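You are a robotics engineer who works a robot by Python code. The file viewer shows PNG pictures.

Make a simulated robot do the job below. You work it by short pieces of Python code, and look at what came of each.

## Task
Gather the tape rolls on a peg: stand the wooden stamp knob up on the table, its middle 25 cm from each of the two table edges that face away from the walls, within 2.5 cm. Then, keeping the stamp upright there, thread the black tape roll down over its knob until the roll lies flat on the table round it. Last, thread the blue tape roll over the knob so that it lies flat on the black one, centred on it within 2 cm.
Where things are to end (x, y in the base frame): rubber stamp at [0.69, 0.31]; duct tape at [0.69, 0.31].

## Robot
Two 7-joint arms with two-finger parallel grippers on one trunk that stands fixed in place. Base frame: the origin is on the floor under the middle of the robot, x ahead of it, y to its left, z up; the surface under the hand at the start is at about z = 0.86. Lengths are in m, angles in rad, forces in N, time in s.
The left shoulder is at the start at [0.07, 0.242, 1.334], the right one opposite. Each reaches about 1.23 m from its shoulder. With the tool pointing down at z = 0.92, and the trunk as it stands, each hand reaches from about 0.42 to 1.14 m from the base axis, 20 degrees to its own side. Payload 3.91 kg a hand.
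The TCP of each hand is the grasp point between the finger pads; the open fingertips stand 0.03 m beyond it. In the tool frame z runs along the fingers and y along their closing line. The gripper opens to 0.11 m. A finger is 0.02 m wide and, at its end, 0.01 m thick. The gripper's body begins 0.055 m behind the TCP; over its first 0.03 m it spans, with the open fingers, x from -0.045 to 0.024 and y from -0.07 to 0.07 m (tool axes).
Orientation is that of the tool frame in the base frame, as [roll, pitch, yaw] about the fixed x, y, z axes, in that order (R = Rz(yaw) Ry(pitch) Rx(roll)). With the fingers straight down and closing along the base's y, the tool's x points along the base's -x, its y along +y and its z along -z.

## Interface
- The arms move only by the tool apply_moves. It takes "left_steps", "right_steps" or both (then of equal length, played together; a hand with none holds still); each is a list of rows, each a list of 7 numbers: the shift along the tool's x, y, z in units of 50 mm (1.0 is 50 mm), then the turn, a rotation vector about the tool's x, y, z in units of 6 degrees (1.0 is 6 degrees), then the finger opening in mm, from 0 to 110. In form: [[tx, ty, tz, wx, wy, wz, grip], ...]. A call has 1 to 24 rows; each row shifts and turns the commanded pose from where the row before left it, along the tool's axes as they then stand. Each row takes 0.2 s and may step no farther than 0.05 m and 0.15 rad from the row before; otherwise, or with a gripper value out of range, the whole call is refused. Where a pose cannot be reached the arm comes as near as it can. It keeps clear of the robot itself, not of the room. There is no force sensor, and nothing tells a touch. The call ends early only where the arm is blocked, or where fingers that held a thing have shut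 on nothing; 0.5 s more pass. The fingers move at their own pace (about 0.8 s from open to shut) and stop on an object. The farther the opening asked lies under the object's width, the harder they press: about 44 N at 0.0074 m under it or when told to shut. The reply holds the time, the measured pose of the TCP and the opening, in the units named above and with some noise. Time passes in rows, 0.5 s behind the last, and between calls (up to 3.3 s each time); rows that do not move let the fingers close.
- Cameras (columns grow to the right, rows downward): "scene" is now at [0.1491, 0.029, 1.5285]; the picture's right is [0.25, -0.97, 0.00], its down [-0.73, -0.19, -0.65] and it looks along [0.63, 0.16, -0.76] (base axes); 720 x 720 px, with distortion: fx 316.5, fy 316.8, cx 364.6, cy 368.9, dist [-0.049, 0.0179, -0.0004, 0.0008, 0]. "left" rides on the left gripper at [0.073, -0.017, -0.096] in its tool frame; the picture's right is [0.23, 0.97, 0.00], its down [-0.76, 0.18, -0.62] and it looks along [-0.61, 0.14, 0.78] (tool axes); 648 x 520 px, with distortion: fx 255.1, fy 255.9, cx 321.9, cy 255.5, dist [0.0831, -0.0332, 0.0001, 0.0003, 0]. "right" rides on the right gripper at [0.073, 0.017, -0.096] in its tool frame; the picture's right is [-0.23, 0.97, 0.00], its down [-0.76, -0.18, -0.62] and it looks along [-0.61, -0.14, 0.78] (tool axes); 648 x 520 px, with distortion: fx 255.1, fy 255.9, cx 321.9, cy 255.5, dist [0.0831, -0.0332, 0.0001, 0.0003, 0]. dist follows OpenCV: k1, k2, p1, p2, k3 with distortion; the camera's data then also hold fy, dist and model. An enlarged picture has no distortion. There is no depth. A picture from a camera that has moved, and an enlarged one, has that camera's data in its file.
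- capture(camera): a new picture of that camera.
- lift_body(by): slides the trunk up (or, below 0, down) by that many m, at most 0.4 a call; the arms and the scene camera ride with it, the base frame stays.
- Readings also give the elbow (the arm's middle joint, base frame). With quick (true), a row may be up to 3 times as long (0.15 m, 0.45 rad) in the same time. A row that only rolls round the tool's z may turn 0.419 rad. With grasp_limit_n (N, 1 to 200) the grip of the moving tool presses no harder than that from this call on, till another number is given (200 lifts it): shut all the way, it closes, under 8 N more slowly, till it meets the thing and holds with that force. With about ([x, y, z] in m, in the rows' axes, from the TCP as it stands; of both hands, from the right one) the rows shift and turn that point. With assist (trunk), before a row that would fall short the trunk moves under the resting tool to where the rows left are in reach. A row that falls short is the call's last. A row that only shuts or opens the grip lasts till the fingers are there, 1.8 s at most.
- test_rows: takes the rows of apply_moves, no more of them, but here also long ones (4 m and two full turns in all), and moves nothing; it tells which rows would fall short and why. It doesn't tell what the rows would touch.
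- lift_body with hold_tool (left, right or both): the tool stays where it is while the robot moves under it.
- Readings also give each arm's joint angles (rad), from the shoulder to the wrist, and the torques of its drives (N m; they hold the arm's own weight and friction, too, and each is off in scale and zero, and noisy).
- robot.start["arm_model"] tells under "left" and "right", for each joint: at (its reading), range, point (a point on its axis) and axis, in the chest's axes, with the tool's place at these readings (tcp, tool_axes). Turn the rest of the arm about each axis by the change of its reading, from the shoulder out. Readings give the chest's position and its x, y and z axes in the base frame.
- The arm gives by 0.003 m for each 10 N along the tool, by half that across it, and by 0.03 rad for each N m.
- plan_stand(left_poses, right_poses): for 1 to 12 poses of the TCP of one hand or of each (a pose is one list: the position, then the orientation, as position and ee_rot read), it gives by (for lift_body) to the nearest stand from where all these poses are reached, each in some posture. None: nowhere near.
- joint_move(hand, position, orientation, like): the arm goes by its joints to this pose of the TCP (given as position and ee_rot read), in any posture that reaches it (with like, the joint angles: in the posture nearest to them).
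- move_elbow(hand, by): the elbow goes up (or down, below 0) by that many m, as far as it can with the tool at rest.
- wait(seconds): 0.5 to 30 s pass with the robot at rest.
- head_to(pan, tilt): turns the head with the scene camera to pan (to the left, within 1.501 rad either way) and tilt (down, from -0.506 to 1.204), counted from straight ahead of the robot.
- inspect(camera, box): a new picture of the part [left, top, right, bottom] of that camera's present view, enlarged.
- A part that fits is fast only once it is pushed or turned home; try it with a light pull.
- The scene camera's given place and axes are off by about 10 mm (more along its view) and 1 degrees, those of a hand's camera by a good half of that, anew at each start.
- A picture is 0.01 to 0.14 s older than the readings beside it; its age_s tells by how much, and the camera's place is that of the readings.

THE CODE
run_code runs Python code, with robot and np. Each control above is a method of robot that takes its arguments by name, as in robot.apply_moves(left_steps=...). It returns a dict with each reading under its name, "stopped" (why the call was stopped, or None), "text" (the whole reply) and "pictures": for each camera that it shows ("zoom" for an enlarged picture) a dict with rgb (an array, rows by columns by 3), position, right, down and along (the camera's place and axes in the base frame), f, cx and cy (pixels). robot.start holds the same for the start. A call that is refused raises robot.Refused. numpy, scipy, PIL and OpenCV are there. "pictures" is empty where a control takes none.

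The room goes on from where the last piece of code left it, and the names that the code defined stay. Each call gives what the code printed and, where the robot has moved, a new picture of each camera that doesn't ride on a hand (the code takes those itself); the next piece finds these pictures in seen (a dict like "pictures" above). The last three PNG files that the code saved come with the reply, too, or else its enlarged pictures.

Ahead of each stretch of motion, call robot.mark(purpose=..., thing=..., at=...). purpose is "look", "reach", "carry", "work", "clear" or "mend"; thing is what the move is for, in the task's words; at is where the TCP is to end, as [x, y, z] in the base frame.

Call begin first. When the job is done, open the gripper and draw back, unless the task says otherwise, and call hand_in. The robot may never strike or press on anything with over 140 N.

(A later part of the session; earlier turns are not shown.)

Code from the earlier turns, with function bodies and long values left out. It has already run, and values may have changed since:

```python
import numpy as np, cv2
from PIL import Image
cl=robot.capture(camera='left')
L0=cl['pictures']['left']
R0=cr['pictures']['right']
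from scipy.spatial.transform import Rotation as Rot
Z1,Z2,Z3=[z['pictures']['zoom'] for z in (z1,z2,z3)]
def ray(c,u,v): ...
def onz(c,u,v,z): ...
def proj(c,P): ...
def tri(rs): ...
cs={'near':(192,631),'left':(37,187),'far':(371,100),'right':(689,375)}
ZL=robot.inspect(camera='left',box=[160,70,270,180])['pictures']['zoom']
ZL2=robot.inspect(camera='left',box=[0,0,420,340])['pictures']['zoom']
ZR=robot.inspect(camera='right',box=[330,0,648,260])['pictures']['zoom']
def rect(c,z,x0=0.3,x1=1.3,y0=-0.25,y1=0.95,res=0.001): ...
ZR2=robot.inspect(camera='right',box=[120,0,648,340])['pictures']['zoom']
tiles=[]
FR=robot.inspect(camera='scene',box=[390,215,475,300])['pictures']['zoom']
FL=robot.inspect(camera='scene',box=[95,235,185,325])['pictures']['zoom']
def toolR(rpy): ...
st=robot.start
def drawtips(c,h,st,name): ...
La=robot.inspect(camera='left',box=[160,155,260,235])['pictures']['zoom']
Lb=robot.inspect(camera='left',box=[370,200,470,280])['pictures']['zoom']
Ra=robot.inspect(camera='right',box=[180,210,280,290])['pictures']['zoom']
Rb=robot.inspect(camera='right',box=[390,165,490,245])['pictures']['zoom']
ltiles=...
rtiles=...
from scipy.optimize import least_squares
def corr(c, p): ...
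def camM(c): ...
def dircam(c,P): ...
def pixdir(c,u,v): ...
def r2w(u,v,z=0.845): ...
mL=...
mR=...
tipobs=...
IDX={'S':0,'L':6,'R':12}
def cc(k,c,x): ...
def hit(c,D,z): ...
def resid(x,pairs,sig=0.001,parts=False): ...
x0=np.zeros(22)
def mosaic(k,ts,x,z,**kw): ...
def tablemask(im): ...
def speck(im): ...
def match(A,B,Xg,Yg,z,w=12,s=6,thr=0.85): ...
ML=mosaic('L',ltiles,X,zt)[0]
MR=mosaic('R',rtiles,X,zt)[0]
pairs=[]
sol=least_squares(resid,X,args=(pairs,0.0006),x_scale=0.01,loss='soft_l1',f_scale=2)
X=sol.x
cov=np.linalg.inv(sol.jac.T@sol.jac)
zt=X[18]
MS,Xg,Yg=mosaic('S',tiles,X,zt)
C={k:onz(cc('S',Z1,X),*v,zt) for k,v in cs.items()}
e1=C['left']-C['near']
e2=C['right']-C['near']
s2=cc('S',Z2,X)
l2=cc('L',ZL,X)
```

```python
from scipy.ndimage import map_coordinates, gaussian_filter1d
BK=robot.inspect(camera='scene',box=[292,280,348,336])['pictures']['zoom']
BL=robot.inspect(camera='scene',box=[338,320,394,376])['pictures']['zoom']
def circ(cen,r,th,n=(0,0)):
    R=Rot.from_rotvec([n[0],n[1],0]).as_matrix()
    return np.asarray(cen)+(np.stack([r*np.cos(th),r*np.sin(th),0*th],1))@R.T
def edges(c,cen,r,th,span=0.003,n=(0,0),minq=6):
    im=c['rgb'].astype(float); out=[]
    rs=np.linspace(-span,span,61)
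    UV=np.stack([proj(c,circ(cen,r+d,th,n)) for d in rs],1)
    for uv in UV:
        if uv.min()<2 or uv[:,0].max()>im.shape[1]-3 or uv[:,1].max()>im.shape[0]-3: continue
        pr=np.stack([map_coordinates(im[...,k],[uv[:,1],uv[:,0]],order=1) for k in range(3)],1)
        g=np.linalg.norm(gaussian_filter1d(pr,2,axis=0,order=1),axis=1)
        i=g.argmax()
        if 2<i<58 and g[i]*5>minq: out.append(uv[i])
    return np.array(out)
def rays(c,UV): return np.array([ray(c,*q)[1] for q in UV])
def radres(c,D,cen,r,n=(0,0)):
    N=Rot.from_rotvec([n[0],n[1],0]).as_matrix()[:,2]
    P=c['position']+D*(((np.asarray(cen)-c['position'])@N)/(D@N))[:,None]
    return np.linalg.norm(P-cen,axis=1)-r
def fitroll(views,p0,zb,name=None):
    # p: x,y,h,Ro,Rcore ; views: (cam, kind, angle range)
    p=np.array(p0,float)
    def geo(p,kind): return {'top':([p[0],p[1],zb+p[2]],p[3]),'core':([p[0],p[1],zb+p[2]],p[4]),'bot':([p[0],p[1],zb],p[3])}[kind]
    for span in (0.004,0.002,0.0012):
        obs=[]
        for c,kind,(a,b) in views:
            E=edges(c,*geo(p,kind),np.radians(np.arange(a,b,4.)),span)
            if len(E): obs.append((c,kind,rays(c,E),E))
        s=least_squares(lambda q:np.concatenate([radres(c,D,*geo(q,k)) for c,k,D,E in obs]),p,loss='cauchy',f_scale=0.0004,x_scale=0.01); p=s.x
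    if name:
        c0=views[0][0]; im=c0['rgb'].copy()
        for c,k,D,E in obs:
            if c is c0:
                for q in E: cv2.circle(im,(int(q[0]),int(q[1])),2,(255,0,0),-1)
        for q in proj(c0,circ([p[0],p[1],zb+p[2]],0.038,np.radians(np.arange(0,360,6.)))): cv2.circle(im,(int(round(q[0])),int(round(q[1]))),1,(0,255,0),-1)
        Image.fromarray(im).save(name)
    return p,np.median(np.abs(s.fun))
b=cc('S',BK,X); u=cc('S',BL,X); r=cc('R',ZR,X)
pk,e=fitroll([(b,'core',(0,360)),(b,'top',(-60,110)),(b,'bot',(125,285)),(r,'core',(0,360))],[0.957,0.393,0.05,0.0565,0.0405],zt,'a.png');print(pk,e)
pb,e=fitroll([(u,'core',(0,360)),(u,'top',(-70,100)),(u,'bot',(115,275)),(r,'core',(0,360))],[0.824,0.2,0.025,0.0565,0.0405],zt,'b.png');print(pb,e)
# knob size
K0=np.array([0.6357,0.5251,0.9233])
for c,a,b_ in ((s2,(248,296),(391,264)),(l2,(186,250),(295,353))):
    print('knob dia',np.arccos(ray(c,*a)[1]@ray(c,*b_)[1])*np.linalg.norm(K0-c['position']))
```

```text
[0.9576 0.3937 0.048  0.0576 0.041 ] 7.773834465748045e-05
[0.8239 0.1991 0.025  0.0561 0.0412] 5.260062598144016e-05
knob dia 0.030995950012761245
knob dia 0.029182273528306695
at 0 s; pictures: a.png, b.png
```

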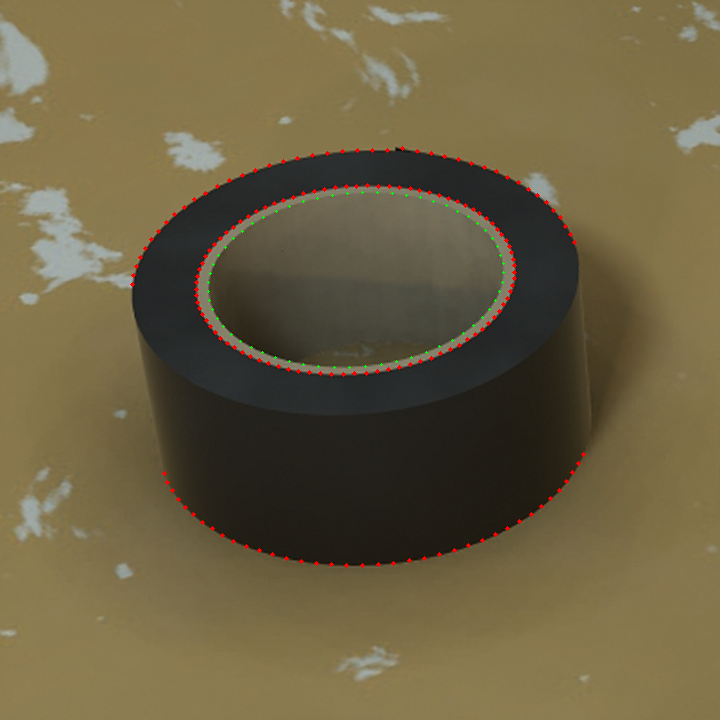

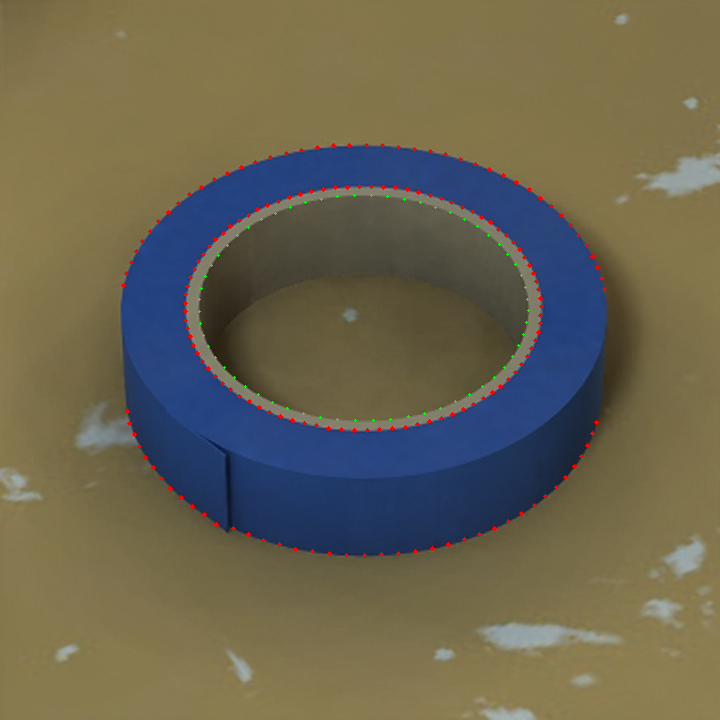

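```python
from scipy.spatial.transform import Slerp
def Rdown(yaw_deg): return Rot.from_euler('z',yaw_deg,degrees=True).as_matrix()@np.diag([-1.,1,-1])
def rpy(R): return list(Rot.from_matrix(R).as_euler('xyz'))
def readpose(h,n=6):
    rs=[robot.capture(camera=h) for _ in range(n)]
    return np.mean([r[h+'_position'] for r in rs],0),Rot.from_euler('xyz',[r[h+'_ee_rot'] for r in rs]).mean().as_matrix(),np.std([r[h+'_position'] for r in rs],0)
print(cl['text'])
def rounded(pts,rad):
    pts=[np.array(p,float) for p in pts]; out=[pts[0]]
    for i in range(1,len(pts)-1):
        a,b,c=pts[i-1:i+2]; la=np.linalg.norm(a-b); lc=np.linalg.norm(c-b)
        ra=min(rad,la*(1 if i==1 else .5)); rc=min(rad,lc*(1 if i==len(pts)-2 else .5))
        A=b+(a-b)/la*ra; Cc=b+(c-b)/lc*rc
        for t in np.linspace(0,1,25): out.append((1-t)**2*A+2*t*(1-t)*b+t*t*Cc)
    out.append(pts[-1]); return np.array(out)
def plan(h,pts,R1=None,g1=None,step=0.035,rad=0.05,n=None,turn=(0,0.85)):
    p0,R0,g0=CMD[h]; R1=R0 if R1 is None else R1; g1=g0 if g1 is None else g1
    P=rounded([p0]+list(pts),rad); s=np.r_[0,np.cumsum(np.linalg.norm(np.diff(P,axis=0),axis=1))]
    if n is None: n=max(2,int(np.ceil(s[-1]/step))+2)
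    w=np.minimum(1,np.minimum(np.arange(1,n+1),np.arange(n,0,-1))/3.); f=np.cumsum(w)/w.sum()
    sl=Slerp([0,1],Rot.from_matrix([R0,R1])); rows=[]; p,R=p0,R0
    for fi in f:
        q=np.array([np.interp(fi*s[-1],s,P[:,k]) for k in range(3)])
        a=float(np.clip((fi-turn[0])/(turn[1]-turn[0]),0,1)); Rn=sl(a).as_matrix()
        rows.append([float(v) for v in np.r_[R.T@(q-p)/0.05,Rot.from_matrix(R.T@Rn).as_rotvec()/np.radians(6),g1]])
        p,R=q,Rn
    return rows,(p,R,g1)
def show(r,h):
    p=np.array(r[h+'_position']); R=toolR(r[h+'_ee_rot'])
    print(h,'t',r['time'],'stopped',r['stopped'],'pos',p,'err',p-CMD[h][0],'roterr',Rot.from_matrix(R@CMD[h][1].T).as_rotvec(),'grip',r[h+'_gripper_width'],'elbow',r[h+'_elbow'])
def go(h,pts,lim=None,**kw):
    rows,end=plan(h,pts,**kw); a={h+'_steps':rows}
    if lim: a['grasp_limit_n']=lim
    r=robot.apply_moves(**a); CMD[h]=end; show(r,h); return r
def grip(h,g,lim=None):
    a={h+'_steps':[[0,0,0,0,0,0,g]]}
    if lim: a['grasp_limit_n']=lim
    r=robot.apply_moves(**a); CMD[h]=(CMD[h][0],CMD[h][1],g); show(r,h); return r
CMD={h:(np.array(st[h+'_position']),toolR(st[h+'_ee_rot']),110) for h in ('left','right')}
T=np.array([0.6935,0.308]); STAMP=np.array([0.6358,0.5251])
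print(robot.plan_stand(left_poses=[[*STAMP,0.936]+rpy(Rdown(20)),[*T,0.936]+rpy(Rdown(0)),[0.9576,0.441,0.91]+rpy(Rdown(0)),[T[0],T[1]+.047,0.91]+rpy(Rdown(0))],right_poses=[[0.824,0.152,0.895]+rpy(Rdown(0)),[T[0],T[1]-.047,0.94]+rpy(Rdown(0))])['text'])
rows,_=plan('left',[[*STAMP,1.04],[*STAMP,0.99]],Rdown(20),60)
print(len(rows),robot.test_rows(left_steps=rows)['text'])
```

```text
taken
by: -0.2
9 every row is in reach
at 0 s; pictures: scene
```

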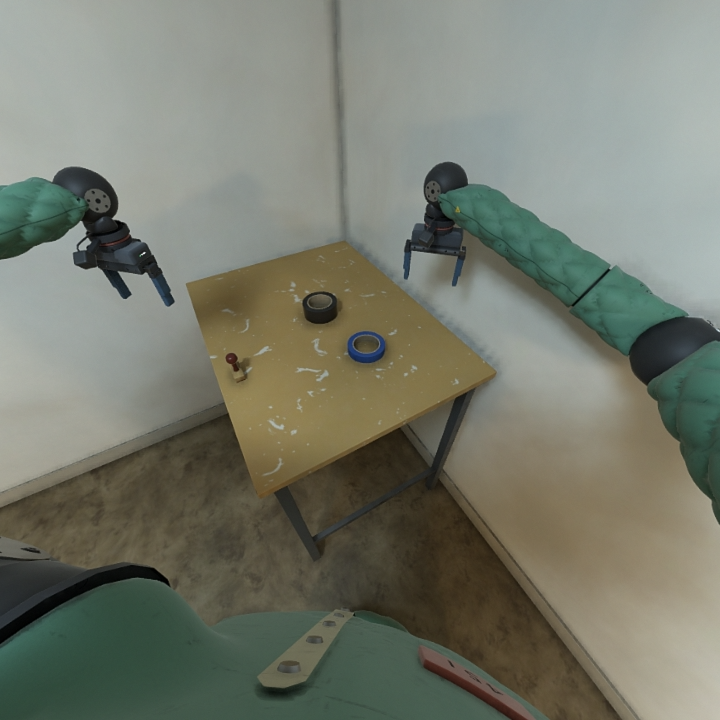

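```python
def longrows(h,poses):
    p,R,g=CMD[h]; rows=[]
    for q,y in poses:
        q=np.array(q);Rn=Rdown(y)
        rows.append([float(v) for v in np.r_[R.T@(q-p)/0.05,Rot.from_matrix(R.T@Rn).as_rotvec()/np.radians(6),g]]); p,R=q,Rn
    return rows
LP=[([*STAMP,1.0],20),([*STAMP,0.936],20),([*STAMP,0.99],20),([*T,0.99],0),([*T,0.936],0),([*T,1.01],0),([0.9576,0.441,1.0],0),([0.9576,0.441,0.91],0),([0.9576,0.441,1.02],0),([T[0],T[1]+.047,1.02],0),([T[0],T[1]+.047,0.91],0),([T[0],T[1]+.047,1.02],0),([0.62,0.6,1.1],0)]
RP=[([0.824,0.152,0.98],0),([0.824,0.152,0.894],0),([0.824,0.152,1.0],0),([T[0],T[1]-.047,1.0],0),([T[0],T[1]-.047,0.94],0),([T[0],T[1]-.047,1.05],0)]
print(robot.test_rows(left_steps=longrows('left',LP))['text'])
print(robot.test_rows(right_steps=longrows('right',RP))['text'])
for q,y in LP: print('L',q,robot.plan_stand(left_poses=[[float(v) for v in list(q)+rpy(Rdown(y))]])['text'])
for q,y in RP: print('R',q,robot.plan_stand(right_poses=[[float(v) for v in list(q)+rpy(Rdown(y))]])['text'])
```

```text
every row is in reach
every row is in reach
L [np.float64(0.6358), np.float64(0.5251), 1.0] by: 0.0
L [np.float64(0.6358), np.float64(0.5251), 0.936] by: 0.0
L [np.float64(0.6358), np.float64(0.5251), 0.99] by: 0.0
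L [np.float64(0.6935), np.float64(0.308), 0.99] by: 0.0
L [np.float64(0.6935), np.float64(0.308), 0.936] by: 0.0
L [np.float64(0.6935), np.float64(0.308), 1.01] by: 0.0
L [0.9576, 0.441, 1.0] by: -0.1
L [0.9576, 0.441, 0.91] by: -0.2
L [0.9576, 0.441, 1.02] by: 0.0
L [np.float64(0.6935), np.float64(0.355), 1.02] by: 0.0
L [np.float64(0.6935), np.float64(0.355), 0.91] by: 0.0
L [np.float64(0.6935), np.float64(0.355), 1.02] by: 0.0
L [0.62, 0.6, 1.1] by: 0.0
R [0.824, 0.152, 0.98] by: -0.1
R [0.824, 0.152, 0.894] by: -0.2
R [0.824, 0.152, 1.0] by: -0.1
R [np.float64(0.6935), np.float64(0.261), 1.0] by: 0.0
R [np.float64(0.6935), np.float64(0.261), 0.94] by: 0.0
R [np.float64(0.6935), np.float64(0.261), 1.05] by: 0.0
at 0 s; pictures: scene
```

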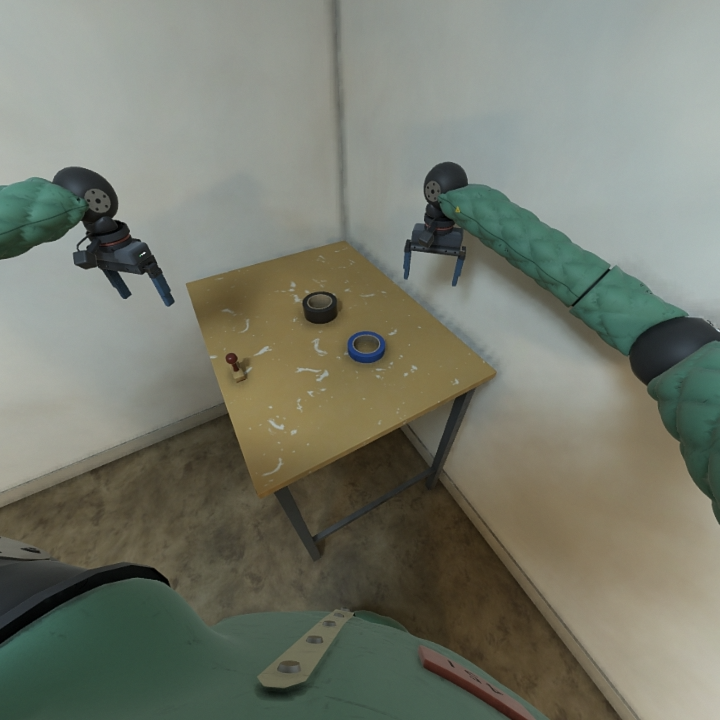

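```python
robot.mark(purpose='reach',thing='wooden stamp',at=[float(STAMP[0]),float(STAMP[1]),0.936])
r=go('left',[[*STAMP,1.04],[*STAMP,0.99]],R1=Rdown(20),g1=60)
L1=robot.capture(camera='left')['pictures']['left']
def cam_at(h,P,half,k=None):
    k={'left':'L','right':'R','scene':'S'}[h]
    c=robot.capture(camera=h)['pictures'][h]; u,v=proj(cc(k,c,X),P)[0]
    H,W=c['rgb'].shape[:2]; hx=half; hy=half*H/W
    u=np.clip(u,hx,W-hx); v=np.clip(v,hy,H-hy)
    return robot.inspect(camera=h,box=[int(u-hx),int(v-hy),int(u+hx),int(v+hy)])['pictures']['zoom']
def stamp_pts(xy,yaw,z):
    a=np.radians(yaw); e=np.array([np.cos(a),np.sin(a)]); n=np.array([-e[1],e[0]])
    return np.array([[*(np.array(xy)+i*0.0305*e+j*0.0134*n),z] for i,j in ((1,1),(1,-1),(-1,-1),(-1,1))])
def overlay(c,sets,name):
    im=c['rgb'].copy()
    for P,col in sets:
        for q in proj(c,P):
            if np.abs(q).max()<5000: cv2.circle(im,(int(round(q[0])),int(round(q[1]))),2,col,-1)
    Image.fromarray(im).save(name)
TH=np.radians(np.arange(0,360,10.))
L1z=cam_at('left',[*STAMP,0.9],90)
Image.fromarray(L1['rgb']).save('a.png')
overlay(cc('L',L1z,X),[(stamp_pts(STAMP,45,0.8767),(0,255,0)),(circ([*STAMP,0.9233],0.0152,TH),(0,255,255))],'b.png')
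print(r['text'])
```

```text
left t 2.9 stopped None pos [0.635  0.5243 0.9903] err [-0.0008 -0.0008  0.0003] roterr [-0.0009  0.0007 -0.0015] grip 0.0599 elbow [0.1744, 0.7307, 1.1279]
time: 2.9
left_position: [0.635, 0.5243, 0.9903]
left_ee_rot: [-3.141, -0.001, -2.794]
left_gripper_width: 0.0599
left_joint angles: [0.316, 1.154, -0.34, 1.976, 1.197, -1.717, 0.859]
left_joint torques: [21.64, 31.48, 19.36, 3.06, 0.21, -0.32, -0.16]
left_elbow: [0.1744, 0.7307, 1.1279]
right_position: [0.8808, 0.048, 1.1169]
right_ee_rot: [-3.139, -0.001, 3.141]
right_gripper_width: 0.1099
right_joint angles: [1.292, 0.265, -1.169, 1.384, -1.913, 1.822, -2.122]
right_joint torques: [52.17, -3.96, 18.8, 8.06, -0.15, 0.24, 0.06]
right_elbow: [0.5839, -0.3517, 1.2014]
left joints allow a turn about the tool's z of: [3.84, -2.269]
trunk travel left (down, up): [-0.779, 0.161]
chest position: [0.0123, 0.0061, 1.3333]
chest axes: [[1.0, 0.0, -0.0093], [0.0, 1.0, -0.0038], [0.0093, 0.0038, 0.9999]]
head pan, tilt: [0.253, 0.846]
at 3 s; pictures: scene, a.png, b.png
```

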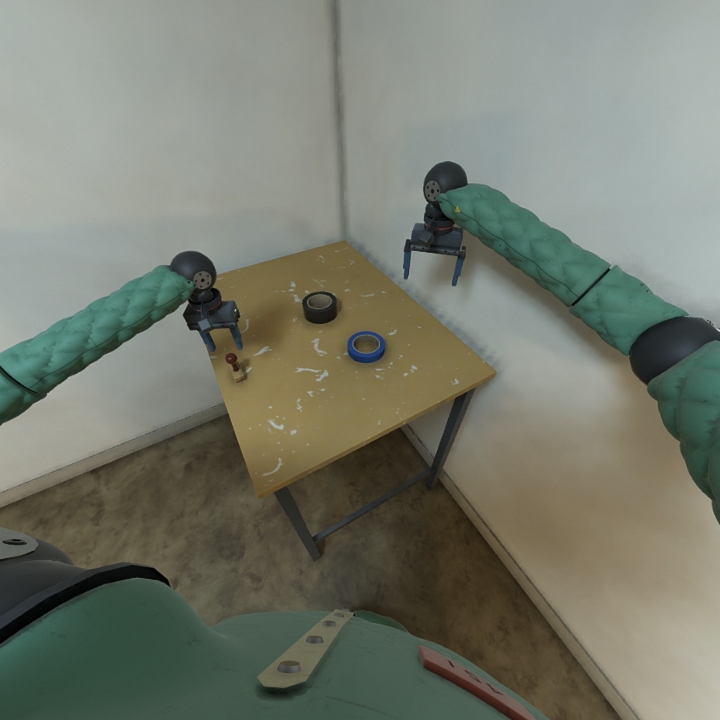

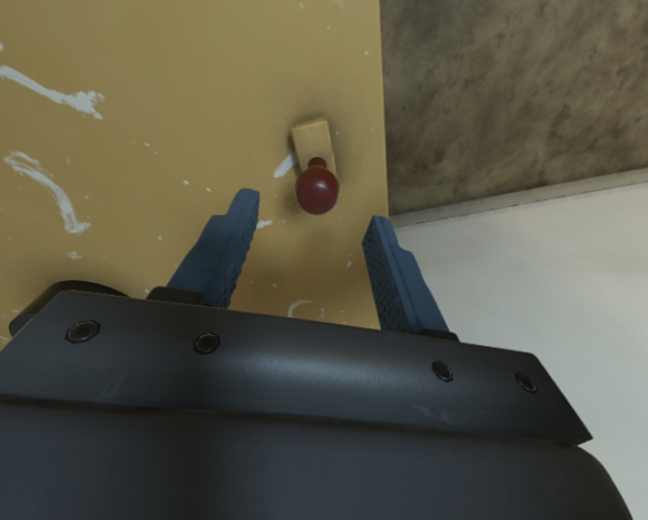

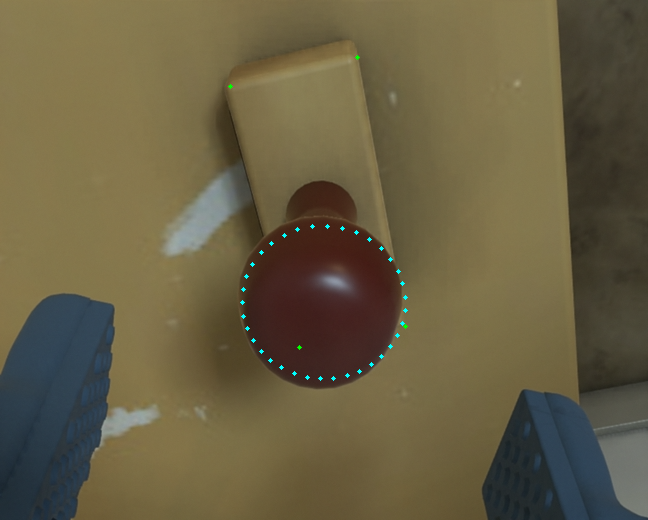

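```python
r=go('left',[[STAMP[0]+0.0006,STAMP[1]+0.0004,0.936]],n=4)
r=grip('left',0,lim=20)
L2z=cam_at('left',[*STAMP,0.9],110)
overlay(cc('L',L2z,X),[(stamp_pts(STAMP,45,0.8767),(0,255,0)),(circ([*STAMP,0.9233],0.0152,TH),(0,255,255))],'b.png')
Sz=cam_at('scene',[*STAMP,0.91],35)
overlay(cc('S',Sz,X),[(stamp_pts(STAMP,45,0.8767),(0,255,0))],'a.png')
```

```text
left t 4.1 stopped None pos [0.636  0.5251 0.9382] err [-0.0004 -0.0004  0.0022] roterr [-0.0009  0.0007 -0.0035] grip 0.0599 elbow [0.1684, 0.7271, 1.1074]
left t 6.3 stopped None pos [0.6363 0.525  0.9387] err [-0.0001 -0.0005  0.0027] roterr [-0.0028  0.0001 -0.0045] grip 0.0293 elbow [0.1668, 0.7254, 1.1083]
at 6 s; pictures: scene, b.png, a.png
```

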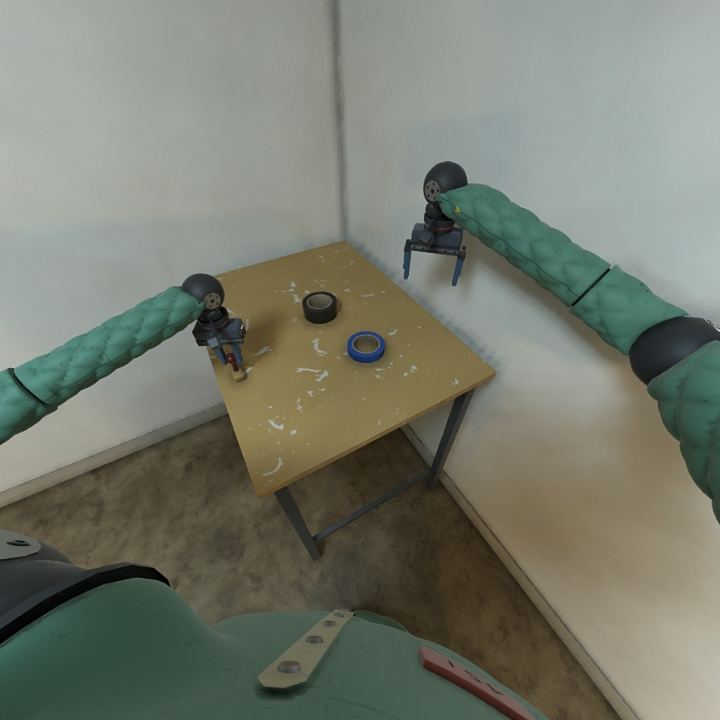

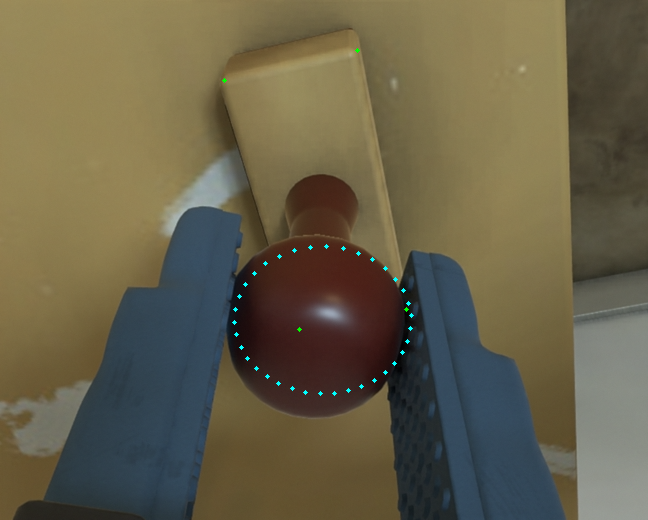

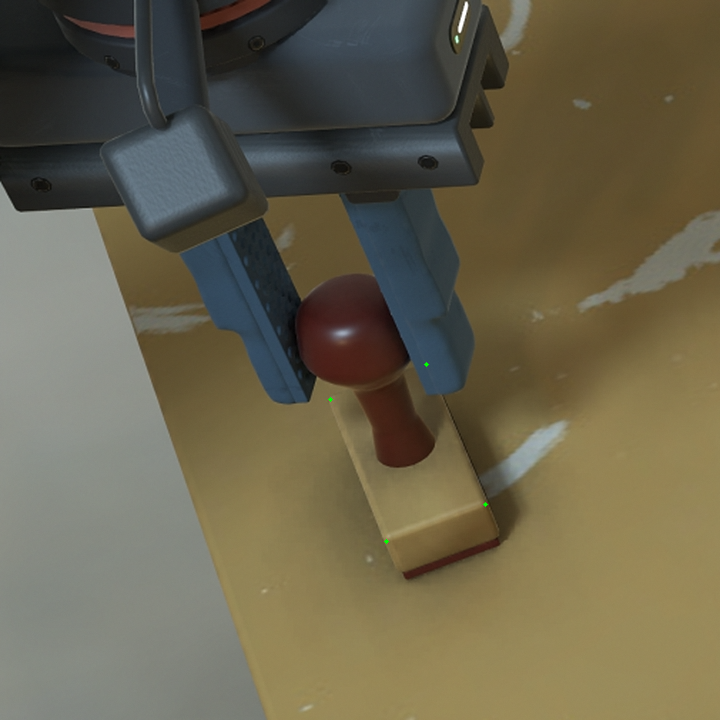

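```python
zg=r['left_position'][2]
robot.mark(purpose='carry',thing='wooden stamp',at=[float(T[0]),float(T[1]),float(zg)])
p0=CMD['left'][0]
r=go('left',[[p0[0],p0[1],0.99],[*T,0.99],[*T,0.947]],R1=Rdown(0),step=0.03,rad=0.04,turn=(0.1,0.85))
L3z=cam_at('left',[*T,0.91],110)
dz=r['left_position'][2]-zg; xy=np.array(r['left_position'][:2])
overlay(cc('L',L3z,X),[(stamp_pts(xy,25,0.8767+dz),(0,255,0)),(circ([*xy,0.9233+dz],0.0152,TH),(0,255,255))],'b.png')
Sz=cam_at('scene',[*T,0.91],35)
overlay(cc('S',Sz,X),[(stamp_pts(xy,25,0.8767+dz),(0,255,0))],'a.png')
```

```text
left t 9.0 stopped stopped in row 10 (left hand): the held thing left the tool; the commanded pose is now the measured one pos [0.685  0.3352 0.9919] err [-0.0085  0.0272  0.0449] roterr [ 0.0026 -0.001   0.0186] grip 0.0002 elbow [0.3087, 0.6637, 1.0902]
at 9 s; pictures: scene, b.png, a.png
```

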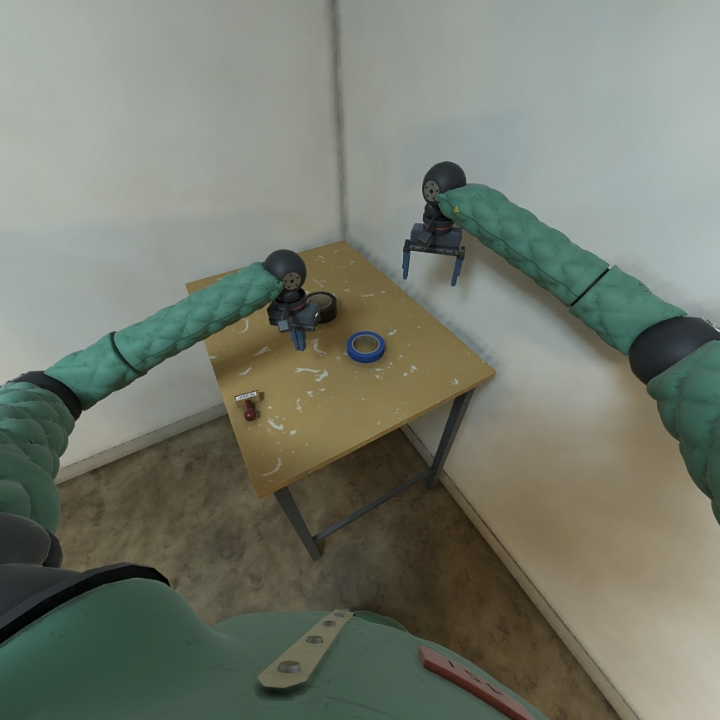

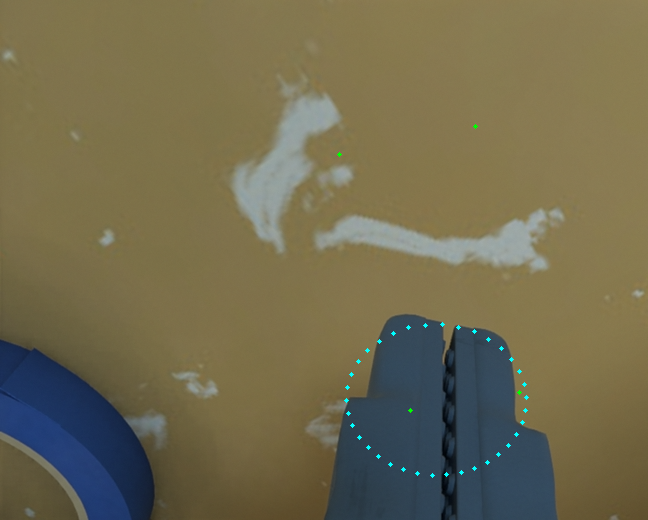

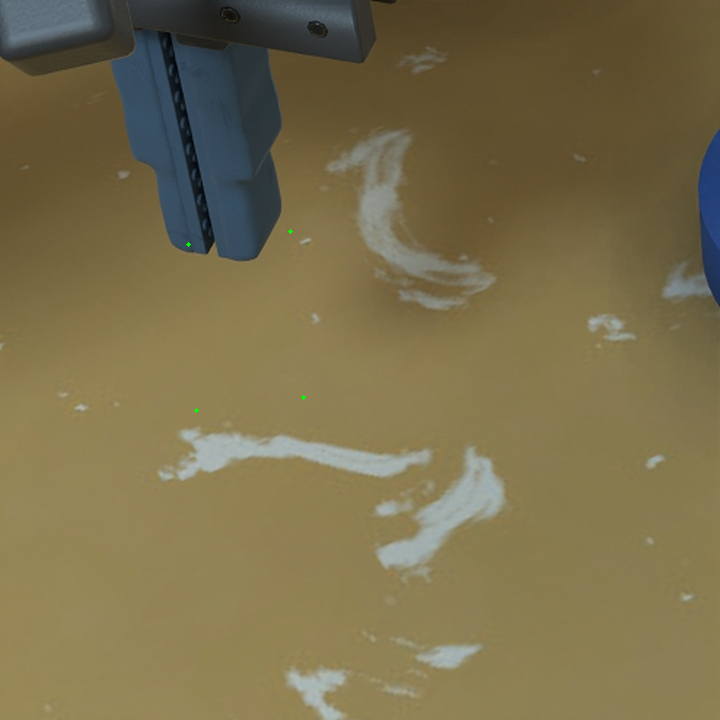

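```python
print(r['text'])
CMD['left']=(np.array(r['left_position']),toolR(r['left_ee_rot']),0)
F1=robot.inspect(camera='scene',box=[222,378,278,434])['pictures']['zoom']
F2=robot.inspect(camera='scene',box=[200,350,340,490])['pictures']['zoom']
L4=robot.capture(camera='left')['pictures']['left']
Image.fromarray(F1['rgb']).save('a.png');Image.fromarray(F2['rgb']).save('b.png');Image.fromarray(L4['rgb']).save('c.png')
```

```text
time: 9.0
left_position: [0.685, 0.3352, 0.9919]
left_ee_rot: [3.139, 0.001, -3.123]
left_gripper_width: 0.0002
left_joint angles: [0.7, 0.935, -0.757, 1.998, 1.141, -1.796, 0.826]
left_joint torques: [28.88, 16.95, 17.65, 4.32, 0.14, -0.43, -0.04]
left_elbow: [0.3087, 0.6637, 1.0902]
right_position: [0.8811, 0.0485, 1.1162]
right_ee_rot: [-3.139, -0.001, 3.141]
right_gripper_width: 0.1099
right_joint angles: [1.292, 0.264, -1.171, 1.384, -1.913, 1.822, -2.121]
right_joint torques: [51.73, -3.52, 18.11, 6.9, -0.26, 0.08, 0.09]
right_elbow: [0.5833, -0.3492, 1.2028]
left joints allow a turn about the tool's z of: [3.84, -2.269]
trunk travel left (down, up): [-0.779, 0.161]
chest position: [0.0133, 0.0026, 1.3332]
chest axes: [[0.9999, -0.0003, -0.0102], [0.0002, 1.0, -0.0028], [0.0102, 0.0028, 0.9999]]
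head pan, tilt: [0.253, 0.846]
stopped in row 10 (left hand): the held thing left the tool; the commanded pose is now the measured one
at 9 s; pictures: a.png, b.png, c.png
```

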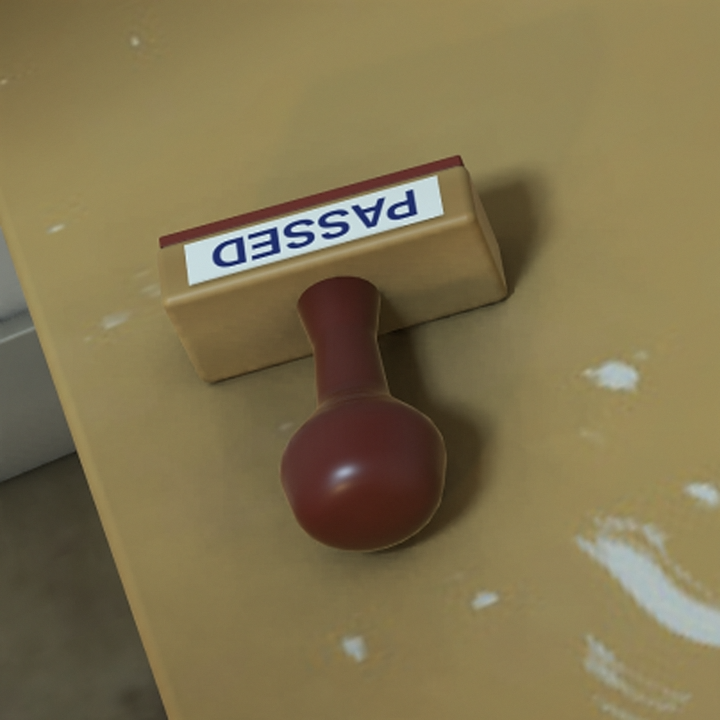

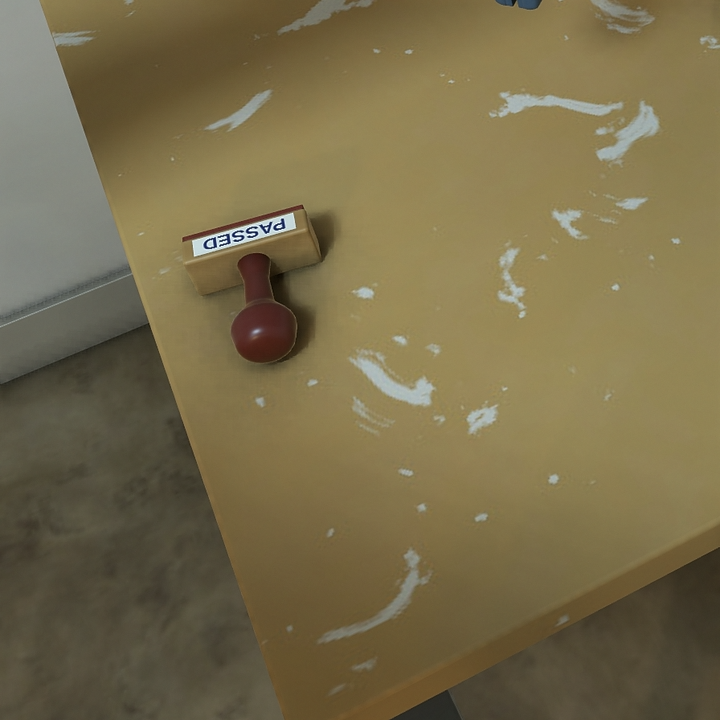

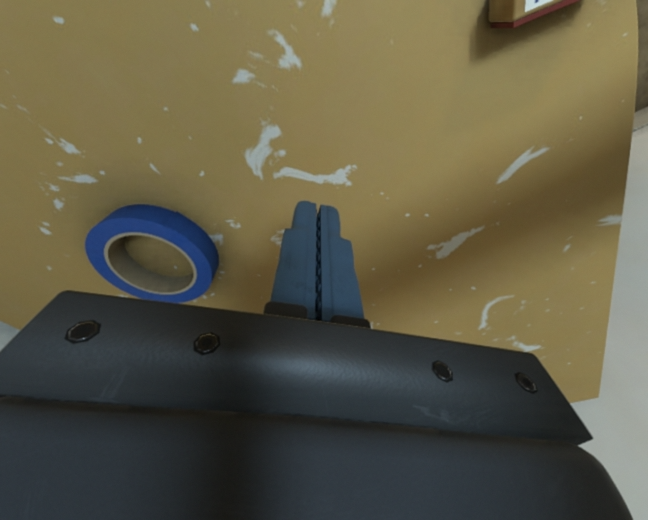

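```python
def mapshift(c):
    M=rect(c,zt)[0]; Pa,Pb=match(MS,M,Xg,Yg,zt)
    return len(Pa),(np.median(Pb-Pa,0) if len(Pa) else None),(Pb-Pa).std(0)
print(mapshift(cc('S',F2,X))); print(mapshift(cc('L',L4,X)));print(mapshift(cc('L',L1,X)))
f1=cc('S',F1,X)
# stamp frame: x long axis, y across (label side +), z axis to knob; origin: middle of rubber face
def stampR_lying(yaw,tilt):
    a=np.array([np.cos(yaw)*np.cos(tilt),np.sin(yaw)*np.cos(tilt),np.sin(tilt)])
    y=np.array([0,0,1.])-a*a[2]; y/=np.linalg.norm(y)
    return np.stack([np.cross(y,a),y,a],1)
HL,HW,HH=0.0305,0.0134,0.0175
obs=[((-HL,HW,HH),(163,302)),((HL,HW,HH),(474,211)),((-HL,-HW,HH),(208,384)),((HL,-HW,HH),(510,297)),((-HL+.0005,HW-.0005,0),(160,237)),((HL-.0005,HW-.0005,0),(460,154)),((0,0,0.0641),(363,471))]
def rs(q):
    R=stampR_lying(q[3],q[4]); return np.concatenate([proj(f1,q[:3]+R@np.array(a))[0]-b for a,b in obs]+[[(q[2]-zt-HW)*1e4]])
s=least_squares(rs,[0.56,0.46,zt+HW,np.radians(220),0.03],x_scale=[.01,.01,.01,.1,.1]);print(s.x,np.degrees(s.x[3:]),s.fun.round(1))
SP=s.x[:3]; SR=stampR_lying(*s.x[3:])
BOX=np.array([[i*HL,j*HW,k] for i in(-1,1) for j in (-1,1) for k in (0,HH)]+[[0,0,0.0641]])
L4z=robot.inspect(camera='left',box=[460,0,610,120])['pictures']['zoom']
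overlay(f1,[(SP+BOX@SR.T,(0,255,0))],'a.png'); overlay(cc('L',L4z,X),[(SP+BOX@SR.T,(0,255,0))],'b.png')
```

```text
(52, array([ 0.0003, -0.0001,  0.    ]), array([0.0001, 0.0001, 0.    ]))
(51, array([0.0014, 0.0003, 0.    ]), array([0.0004, 0.0005, 0.    ]))
(17, array([ 0.0004, -0.0014,  0.    ]), array([0.0006, 0.0003, 0.    ]))
[0.5639 0.4499 0.8726 3.7664 0.0537] [215.7978   3.0757] [ 1.1 -2.1 -0.   1.8 -2.5 -0.7 -2.5 -0.2  0.7  1.4  1.1  1.1  1.9 -1.1
  0.1]
at 9 s; pictures: a.png, b.png
```

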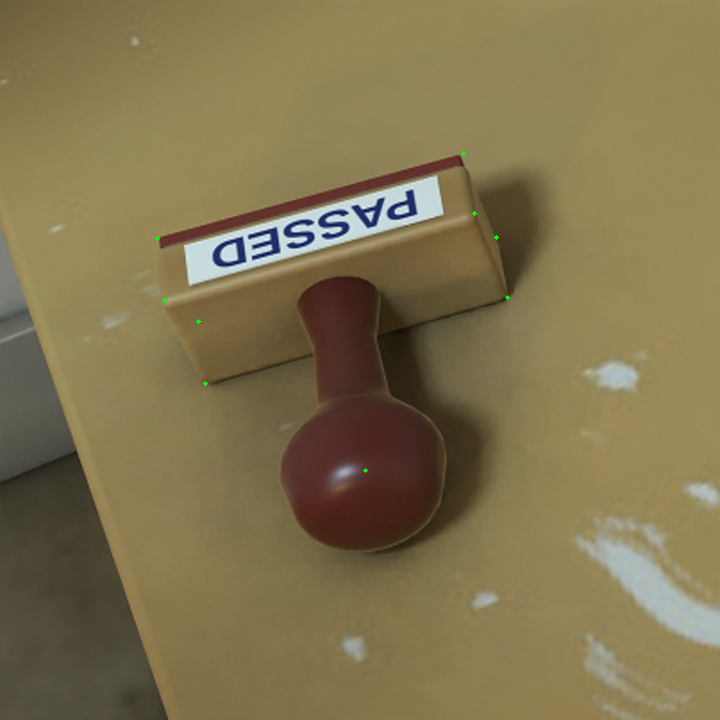

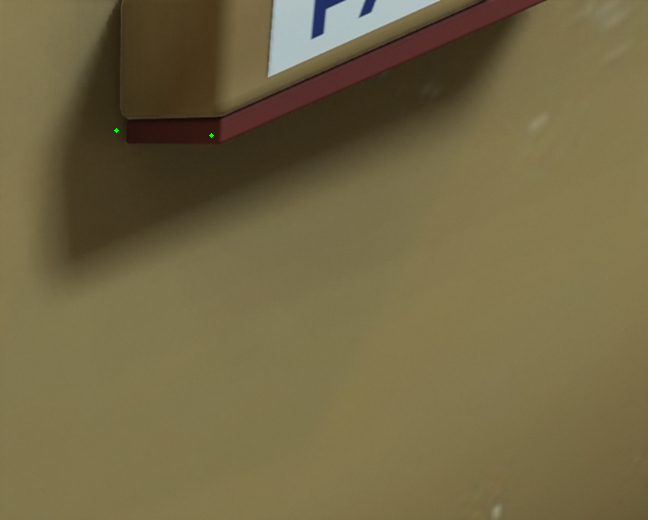

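```python
def Rt(yaw,th): return Rdown(yaw)@Rot.from_euler('y',th,degrees=True).as_matrix()
def longR(h,poses):
    p,R,g=CMD[h]; rows=[]
    for q,Rn in poses:
        q=np.array(q)
        rows.append([float(v) for v in np.r_[R.T@(q-p)/0.05,Rot.from_matrix(R.T@Rn).as_rotvec()/np.radians(6),g]]); p,R=q,Rn
    return rows
yawS=35.8; a=-np.array([np.cos(np.radians(yawS)),np.sin(np.radians(yawS)),0])
Rg=Rt(yawS,-42)
tip=np.array([SP[0]+0.0005,SP[1],zt+0.0105])+a*0.0110
G=tip-0.03*Rg[:,2]; print(G,Rg)
up=np.array([0,0,1.])
for psi in (35.8,55,70):
    Rp=Rt(psi,46)
    off=Rg.T@(SP-G)
    Pp=np.array([*T,zt])-Rp@off
    poses=[(G+0.085*up+0.02*a,Rg),(G,Rg),(G+0.08*up,Rg),(Pp+0.08*up,Rp),(Pp,Rp),(Pp+0.1*up-0.03*Rp[:,2],Rp),([0.9576,0.441,1.0],Rdown(0)),([0.9576,0.441,0.91],Rdown(0))]
    print(psi,Pp,robot.test_rows(left_steps=longR('left',poses))['text'])
```

```text
[0.5392 0.4317 0.892 ] [[-0.6027 -0.585   0.5427]
 [-0.4347  0.8111  0.3914]
 [-0.6691  0.     -0.7431]]
35.8 [0.7085 0.3185 0.8905] every row is in reach
55 [0.7042 0.3228 0.8905] every row is in reach
70 [0.7    0.3251 0.8905] every row is in reach
at 9 s; pictures: scene
```

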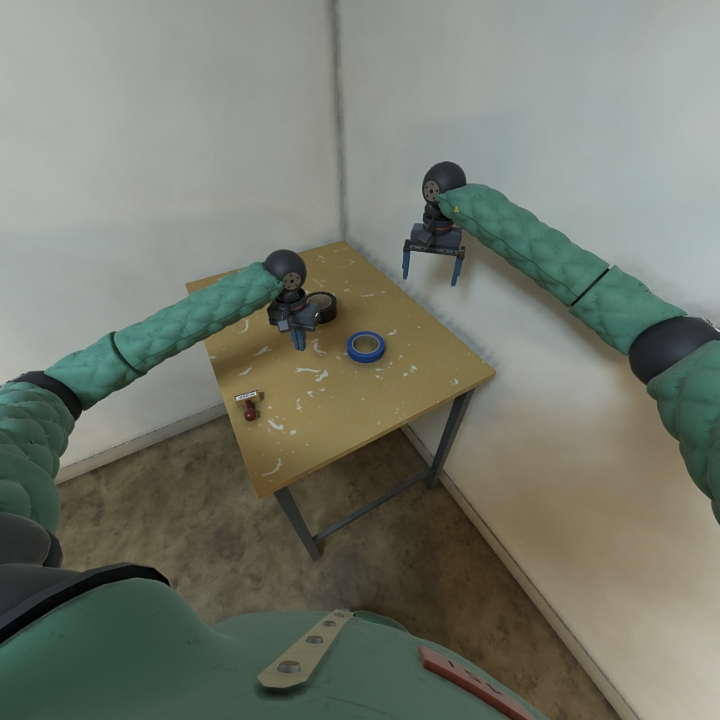

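```python
robot.mark(purpose='mend',thing='wooden stamp',at=[float(v) for v in G])
r=go('left',[G+0.085*up+0.012*a,G+0.04*up+0.006*a],R1=Rg,g1=85,n=11,turn=(0,0.9))
L5=robot.capture(camera='left')['pictures']['left']
print(mapshift(cc('L',L5,X)))
L5z=cam_at('left',SP+0.03*a,110)
overlay(cc('L',L5z,X),[(SP+BOX@SR.T,(0,255,0))],'b.png')
Sz=cam_at('scene',G+0.05*up,90)
overlay(cc('S',Sz,X),[(SP+BOX@SR.T,(0,255,0))],'a.png')
print(r['left_joint angles'])
```

```text
left t 12.3 stopped None pos [0.535  0.4282 0.9298] err [ 0.0007  0.     -0.0022] roterr [ 0.0027 -0.0005  0.0005] grip 0.0841 elbow [0.1343, 0.7502, 1.1554]
numpy/_core/_methods.py:222: RuntimeWarning: Degrees of freedom <= 0 for slice
  ret = _var(a, axis=axis, dtype=dtype, out=out, ddof=ddof,
numpy/_core/_methods.py:180: RuntimeWarning: invalid value encountered in divide
  arrmean = um.true_divide(arrmean, div, out=arrmean,
numpy/_core/_methods.py:214: RuntimeWarning: invalid value encountered in scalar divide
  ret = ret.dtype.type(ret / rcount)
(0, None, np.float64(nan))
[0.197, 1.264, -0.747, 2.396, 0.227, -1.527, 1.696]
at 12 s; pictures: scene, b.png, a.png
```

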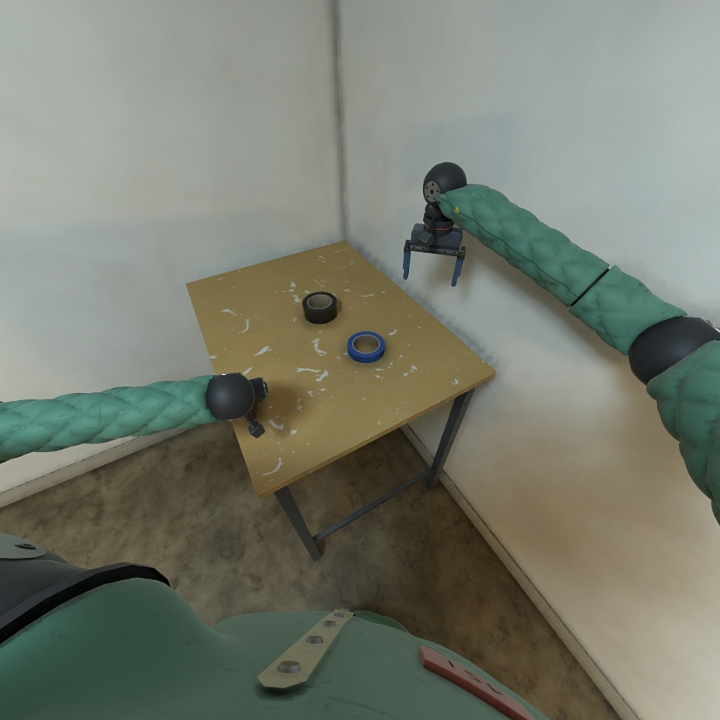

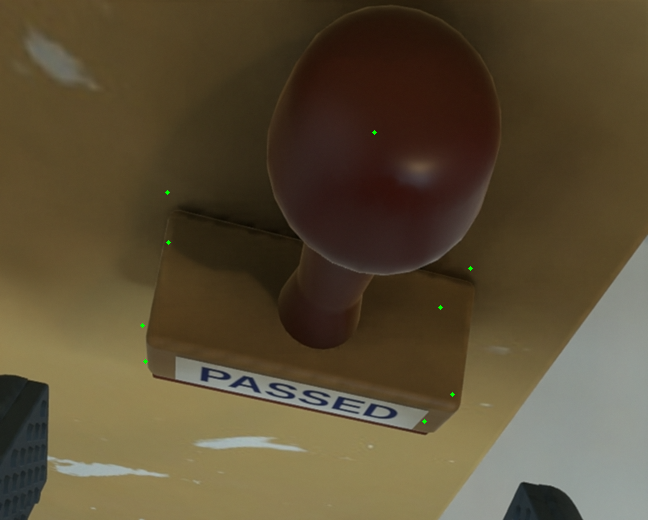

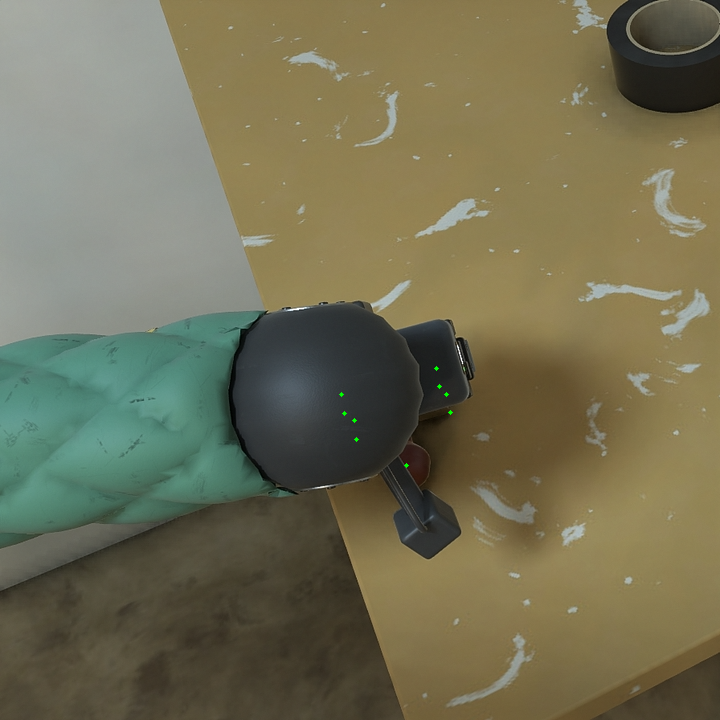

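```python
def fitstamp(obs,P0,R0,wrot=0.0,knob=None):
    def rs(q):
        R=Rot.from_rotvec(q[3:]).as_matrix()@R0
        o=[(proj(c,q[:3]+R@np.array(m))[0]-uv)/c['f']*np.linalg.norm(q[:3]-c['position'])*1000 for c,m,uv in obs]
        return np.concatenate(o+[q[3:]*wrot])
    s=least_squares(rs,np.r_[P0,0,0,0],x_scale=[.01]*3+[.1]*3)
    print('dP',s.x[:3]-P0,'drot deg',np.degrees(s.x[3:]),'res mm',s.fun.round(1))
    return s.x[:3],Rot.from_rotvec(s.x[3:]).as_matrix()@R0
c=cc('L',L5z,X)
ob=[(c,(HL,-HW,HH),(174,208)),(c,(HL,HW,HH),(145,340)),(c,(-HL,-HW,HH),(476,281)),(c,(-HL,HW,HH),(460,409)),(c,(HL-.0007,HW-.0005,0),(153,377)),(c,(-HL+.0007,HW-.0005,0),(428,434)),(c,(0,0,0.0641),(383,148))]
P5,R5=fitstamp(ob,SP,SR)
print(P5,np.degrees(np.arctan2(R5[1,2],R5[0,2])),np.degrees(np.arcsin(R5[2,2])))
def toolfromcam(h,c):
    c0={'left':L0,'right':R0}[h]; Rt0=toolR(st[h+'_ee_rot'])
    A=Rt0.T@camM(c0); t=Rt0.T@(c0['position']-np.array(st[h+'_position']))
    R=camM(c)@A.T; U,_,Vt=np.linalg.svd(R); R=U@Vt
    return c['position']-R@t,R
print(toolfromcam('left',L5z)[0],r['left_position'])
```

```text
dP [-0.0017  0.0007  0.0037] drot deg [ 0.5286 -0.6547  0.2507] res mm [-0.5 -0.   0.3  0.3  0.1  0.3 -0.   0.1  0.1 -0.3 -0.  -0.1 -0.  -0.1
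  0.  -0.   0. ]
[0.5622 0.4506 0.8763] -143.94951093485258 2.2353813643404825
[0.5339 0.4285 0.933 ] [0.535, 0.4282, 0.9298]
at 12 s; pictures: none, as the robot has not moved
```

```python
for i in range(3):
    L5z=cam_at('left',SP+0.03*a,110); print(toolfromcam('left',L5z)[0],L5z['age_s'])
overlay(cc('L',L5z,X),[(SP+BOX@SR.T,(0,255,0))],'b.png')
print(CMD['left'][0])
```

```text
[0.5339 0.4285 0.933 ] 0.094
[0.5339 0.4285 0.933 ] 0.094
[0.5339 0.4285 0.933 ] 0.094
[0.5343 0.4282 0.932 ]
at 12 s; pictures: b.png
```

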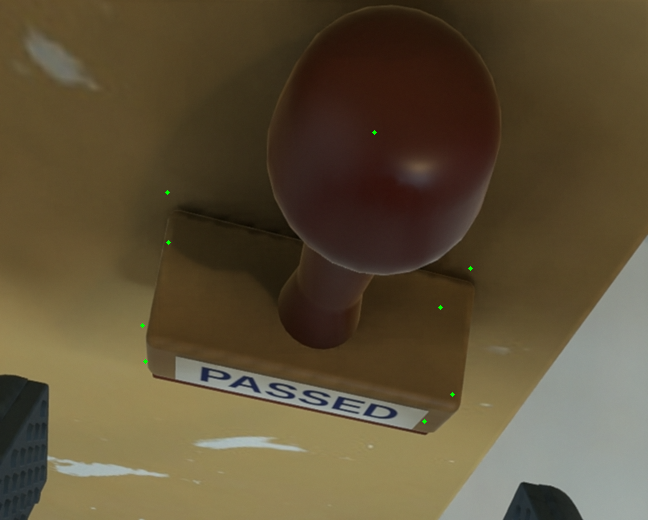

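```python
r=robot.wait(seconds=0.5); show(r,'left')
L5z=cam_at('left',SP+0.03*a,110); print(toolfromcam('left',L5z)[0],L5z['age_s'])
overlay(cc('L',L5z,X),[(SP+BOX@SR.T,(0,255,0))],'b.png')
```

```text
left t 12.8 stopped None pos [0.5355 0.4279 0.9301] err [ 0.0012 -0.0003 -0.0019] roterr [ 0.0027 -0.0005  0.0005] grip 0.0841 elbow [0.1314, 0.7499, 1.1566]
[0.5344 0.4283 0.9333] 0.07
at 13 s; pictures: scene, b.png
```

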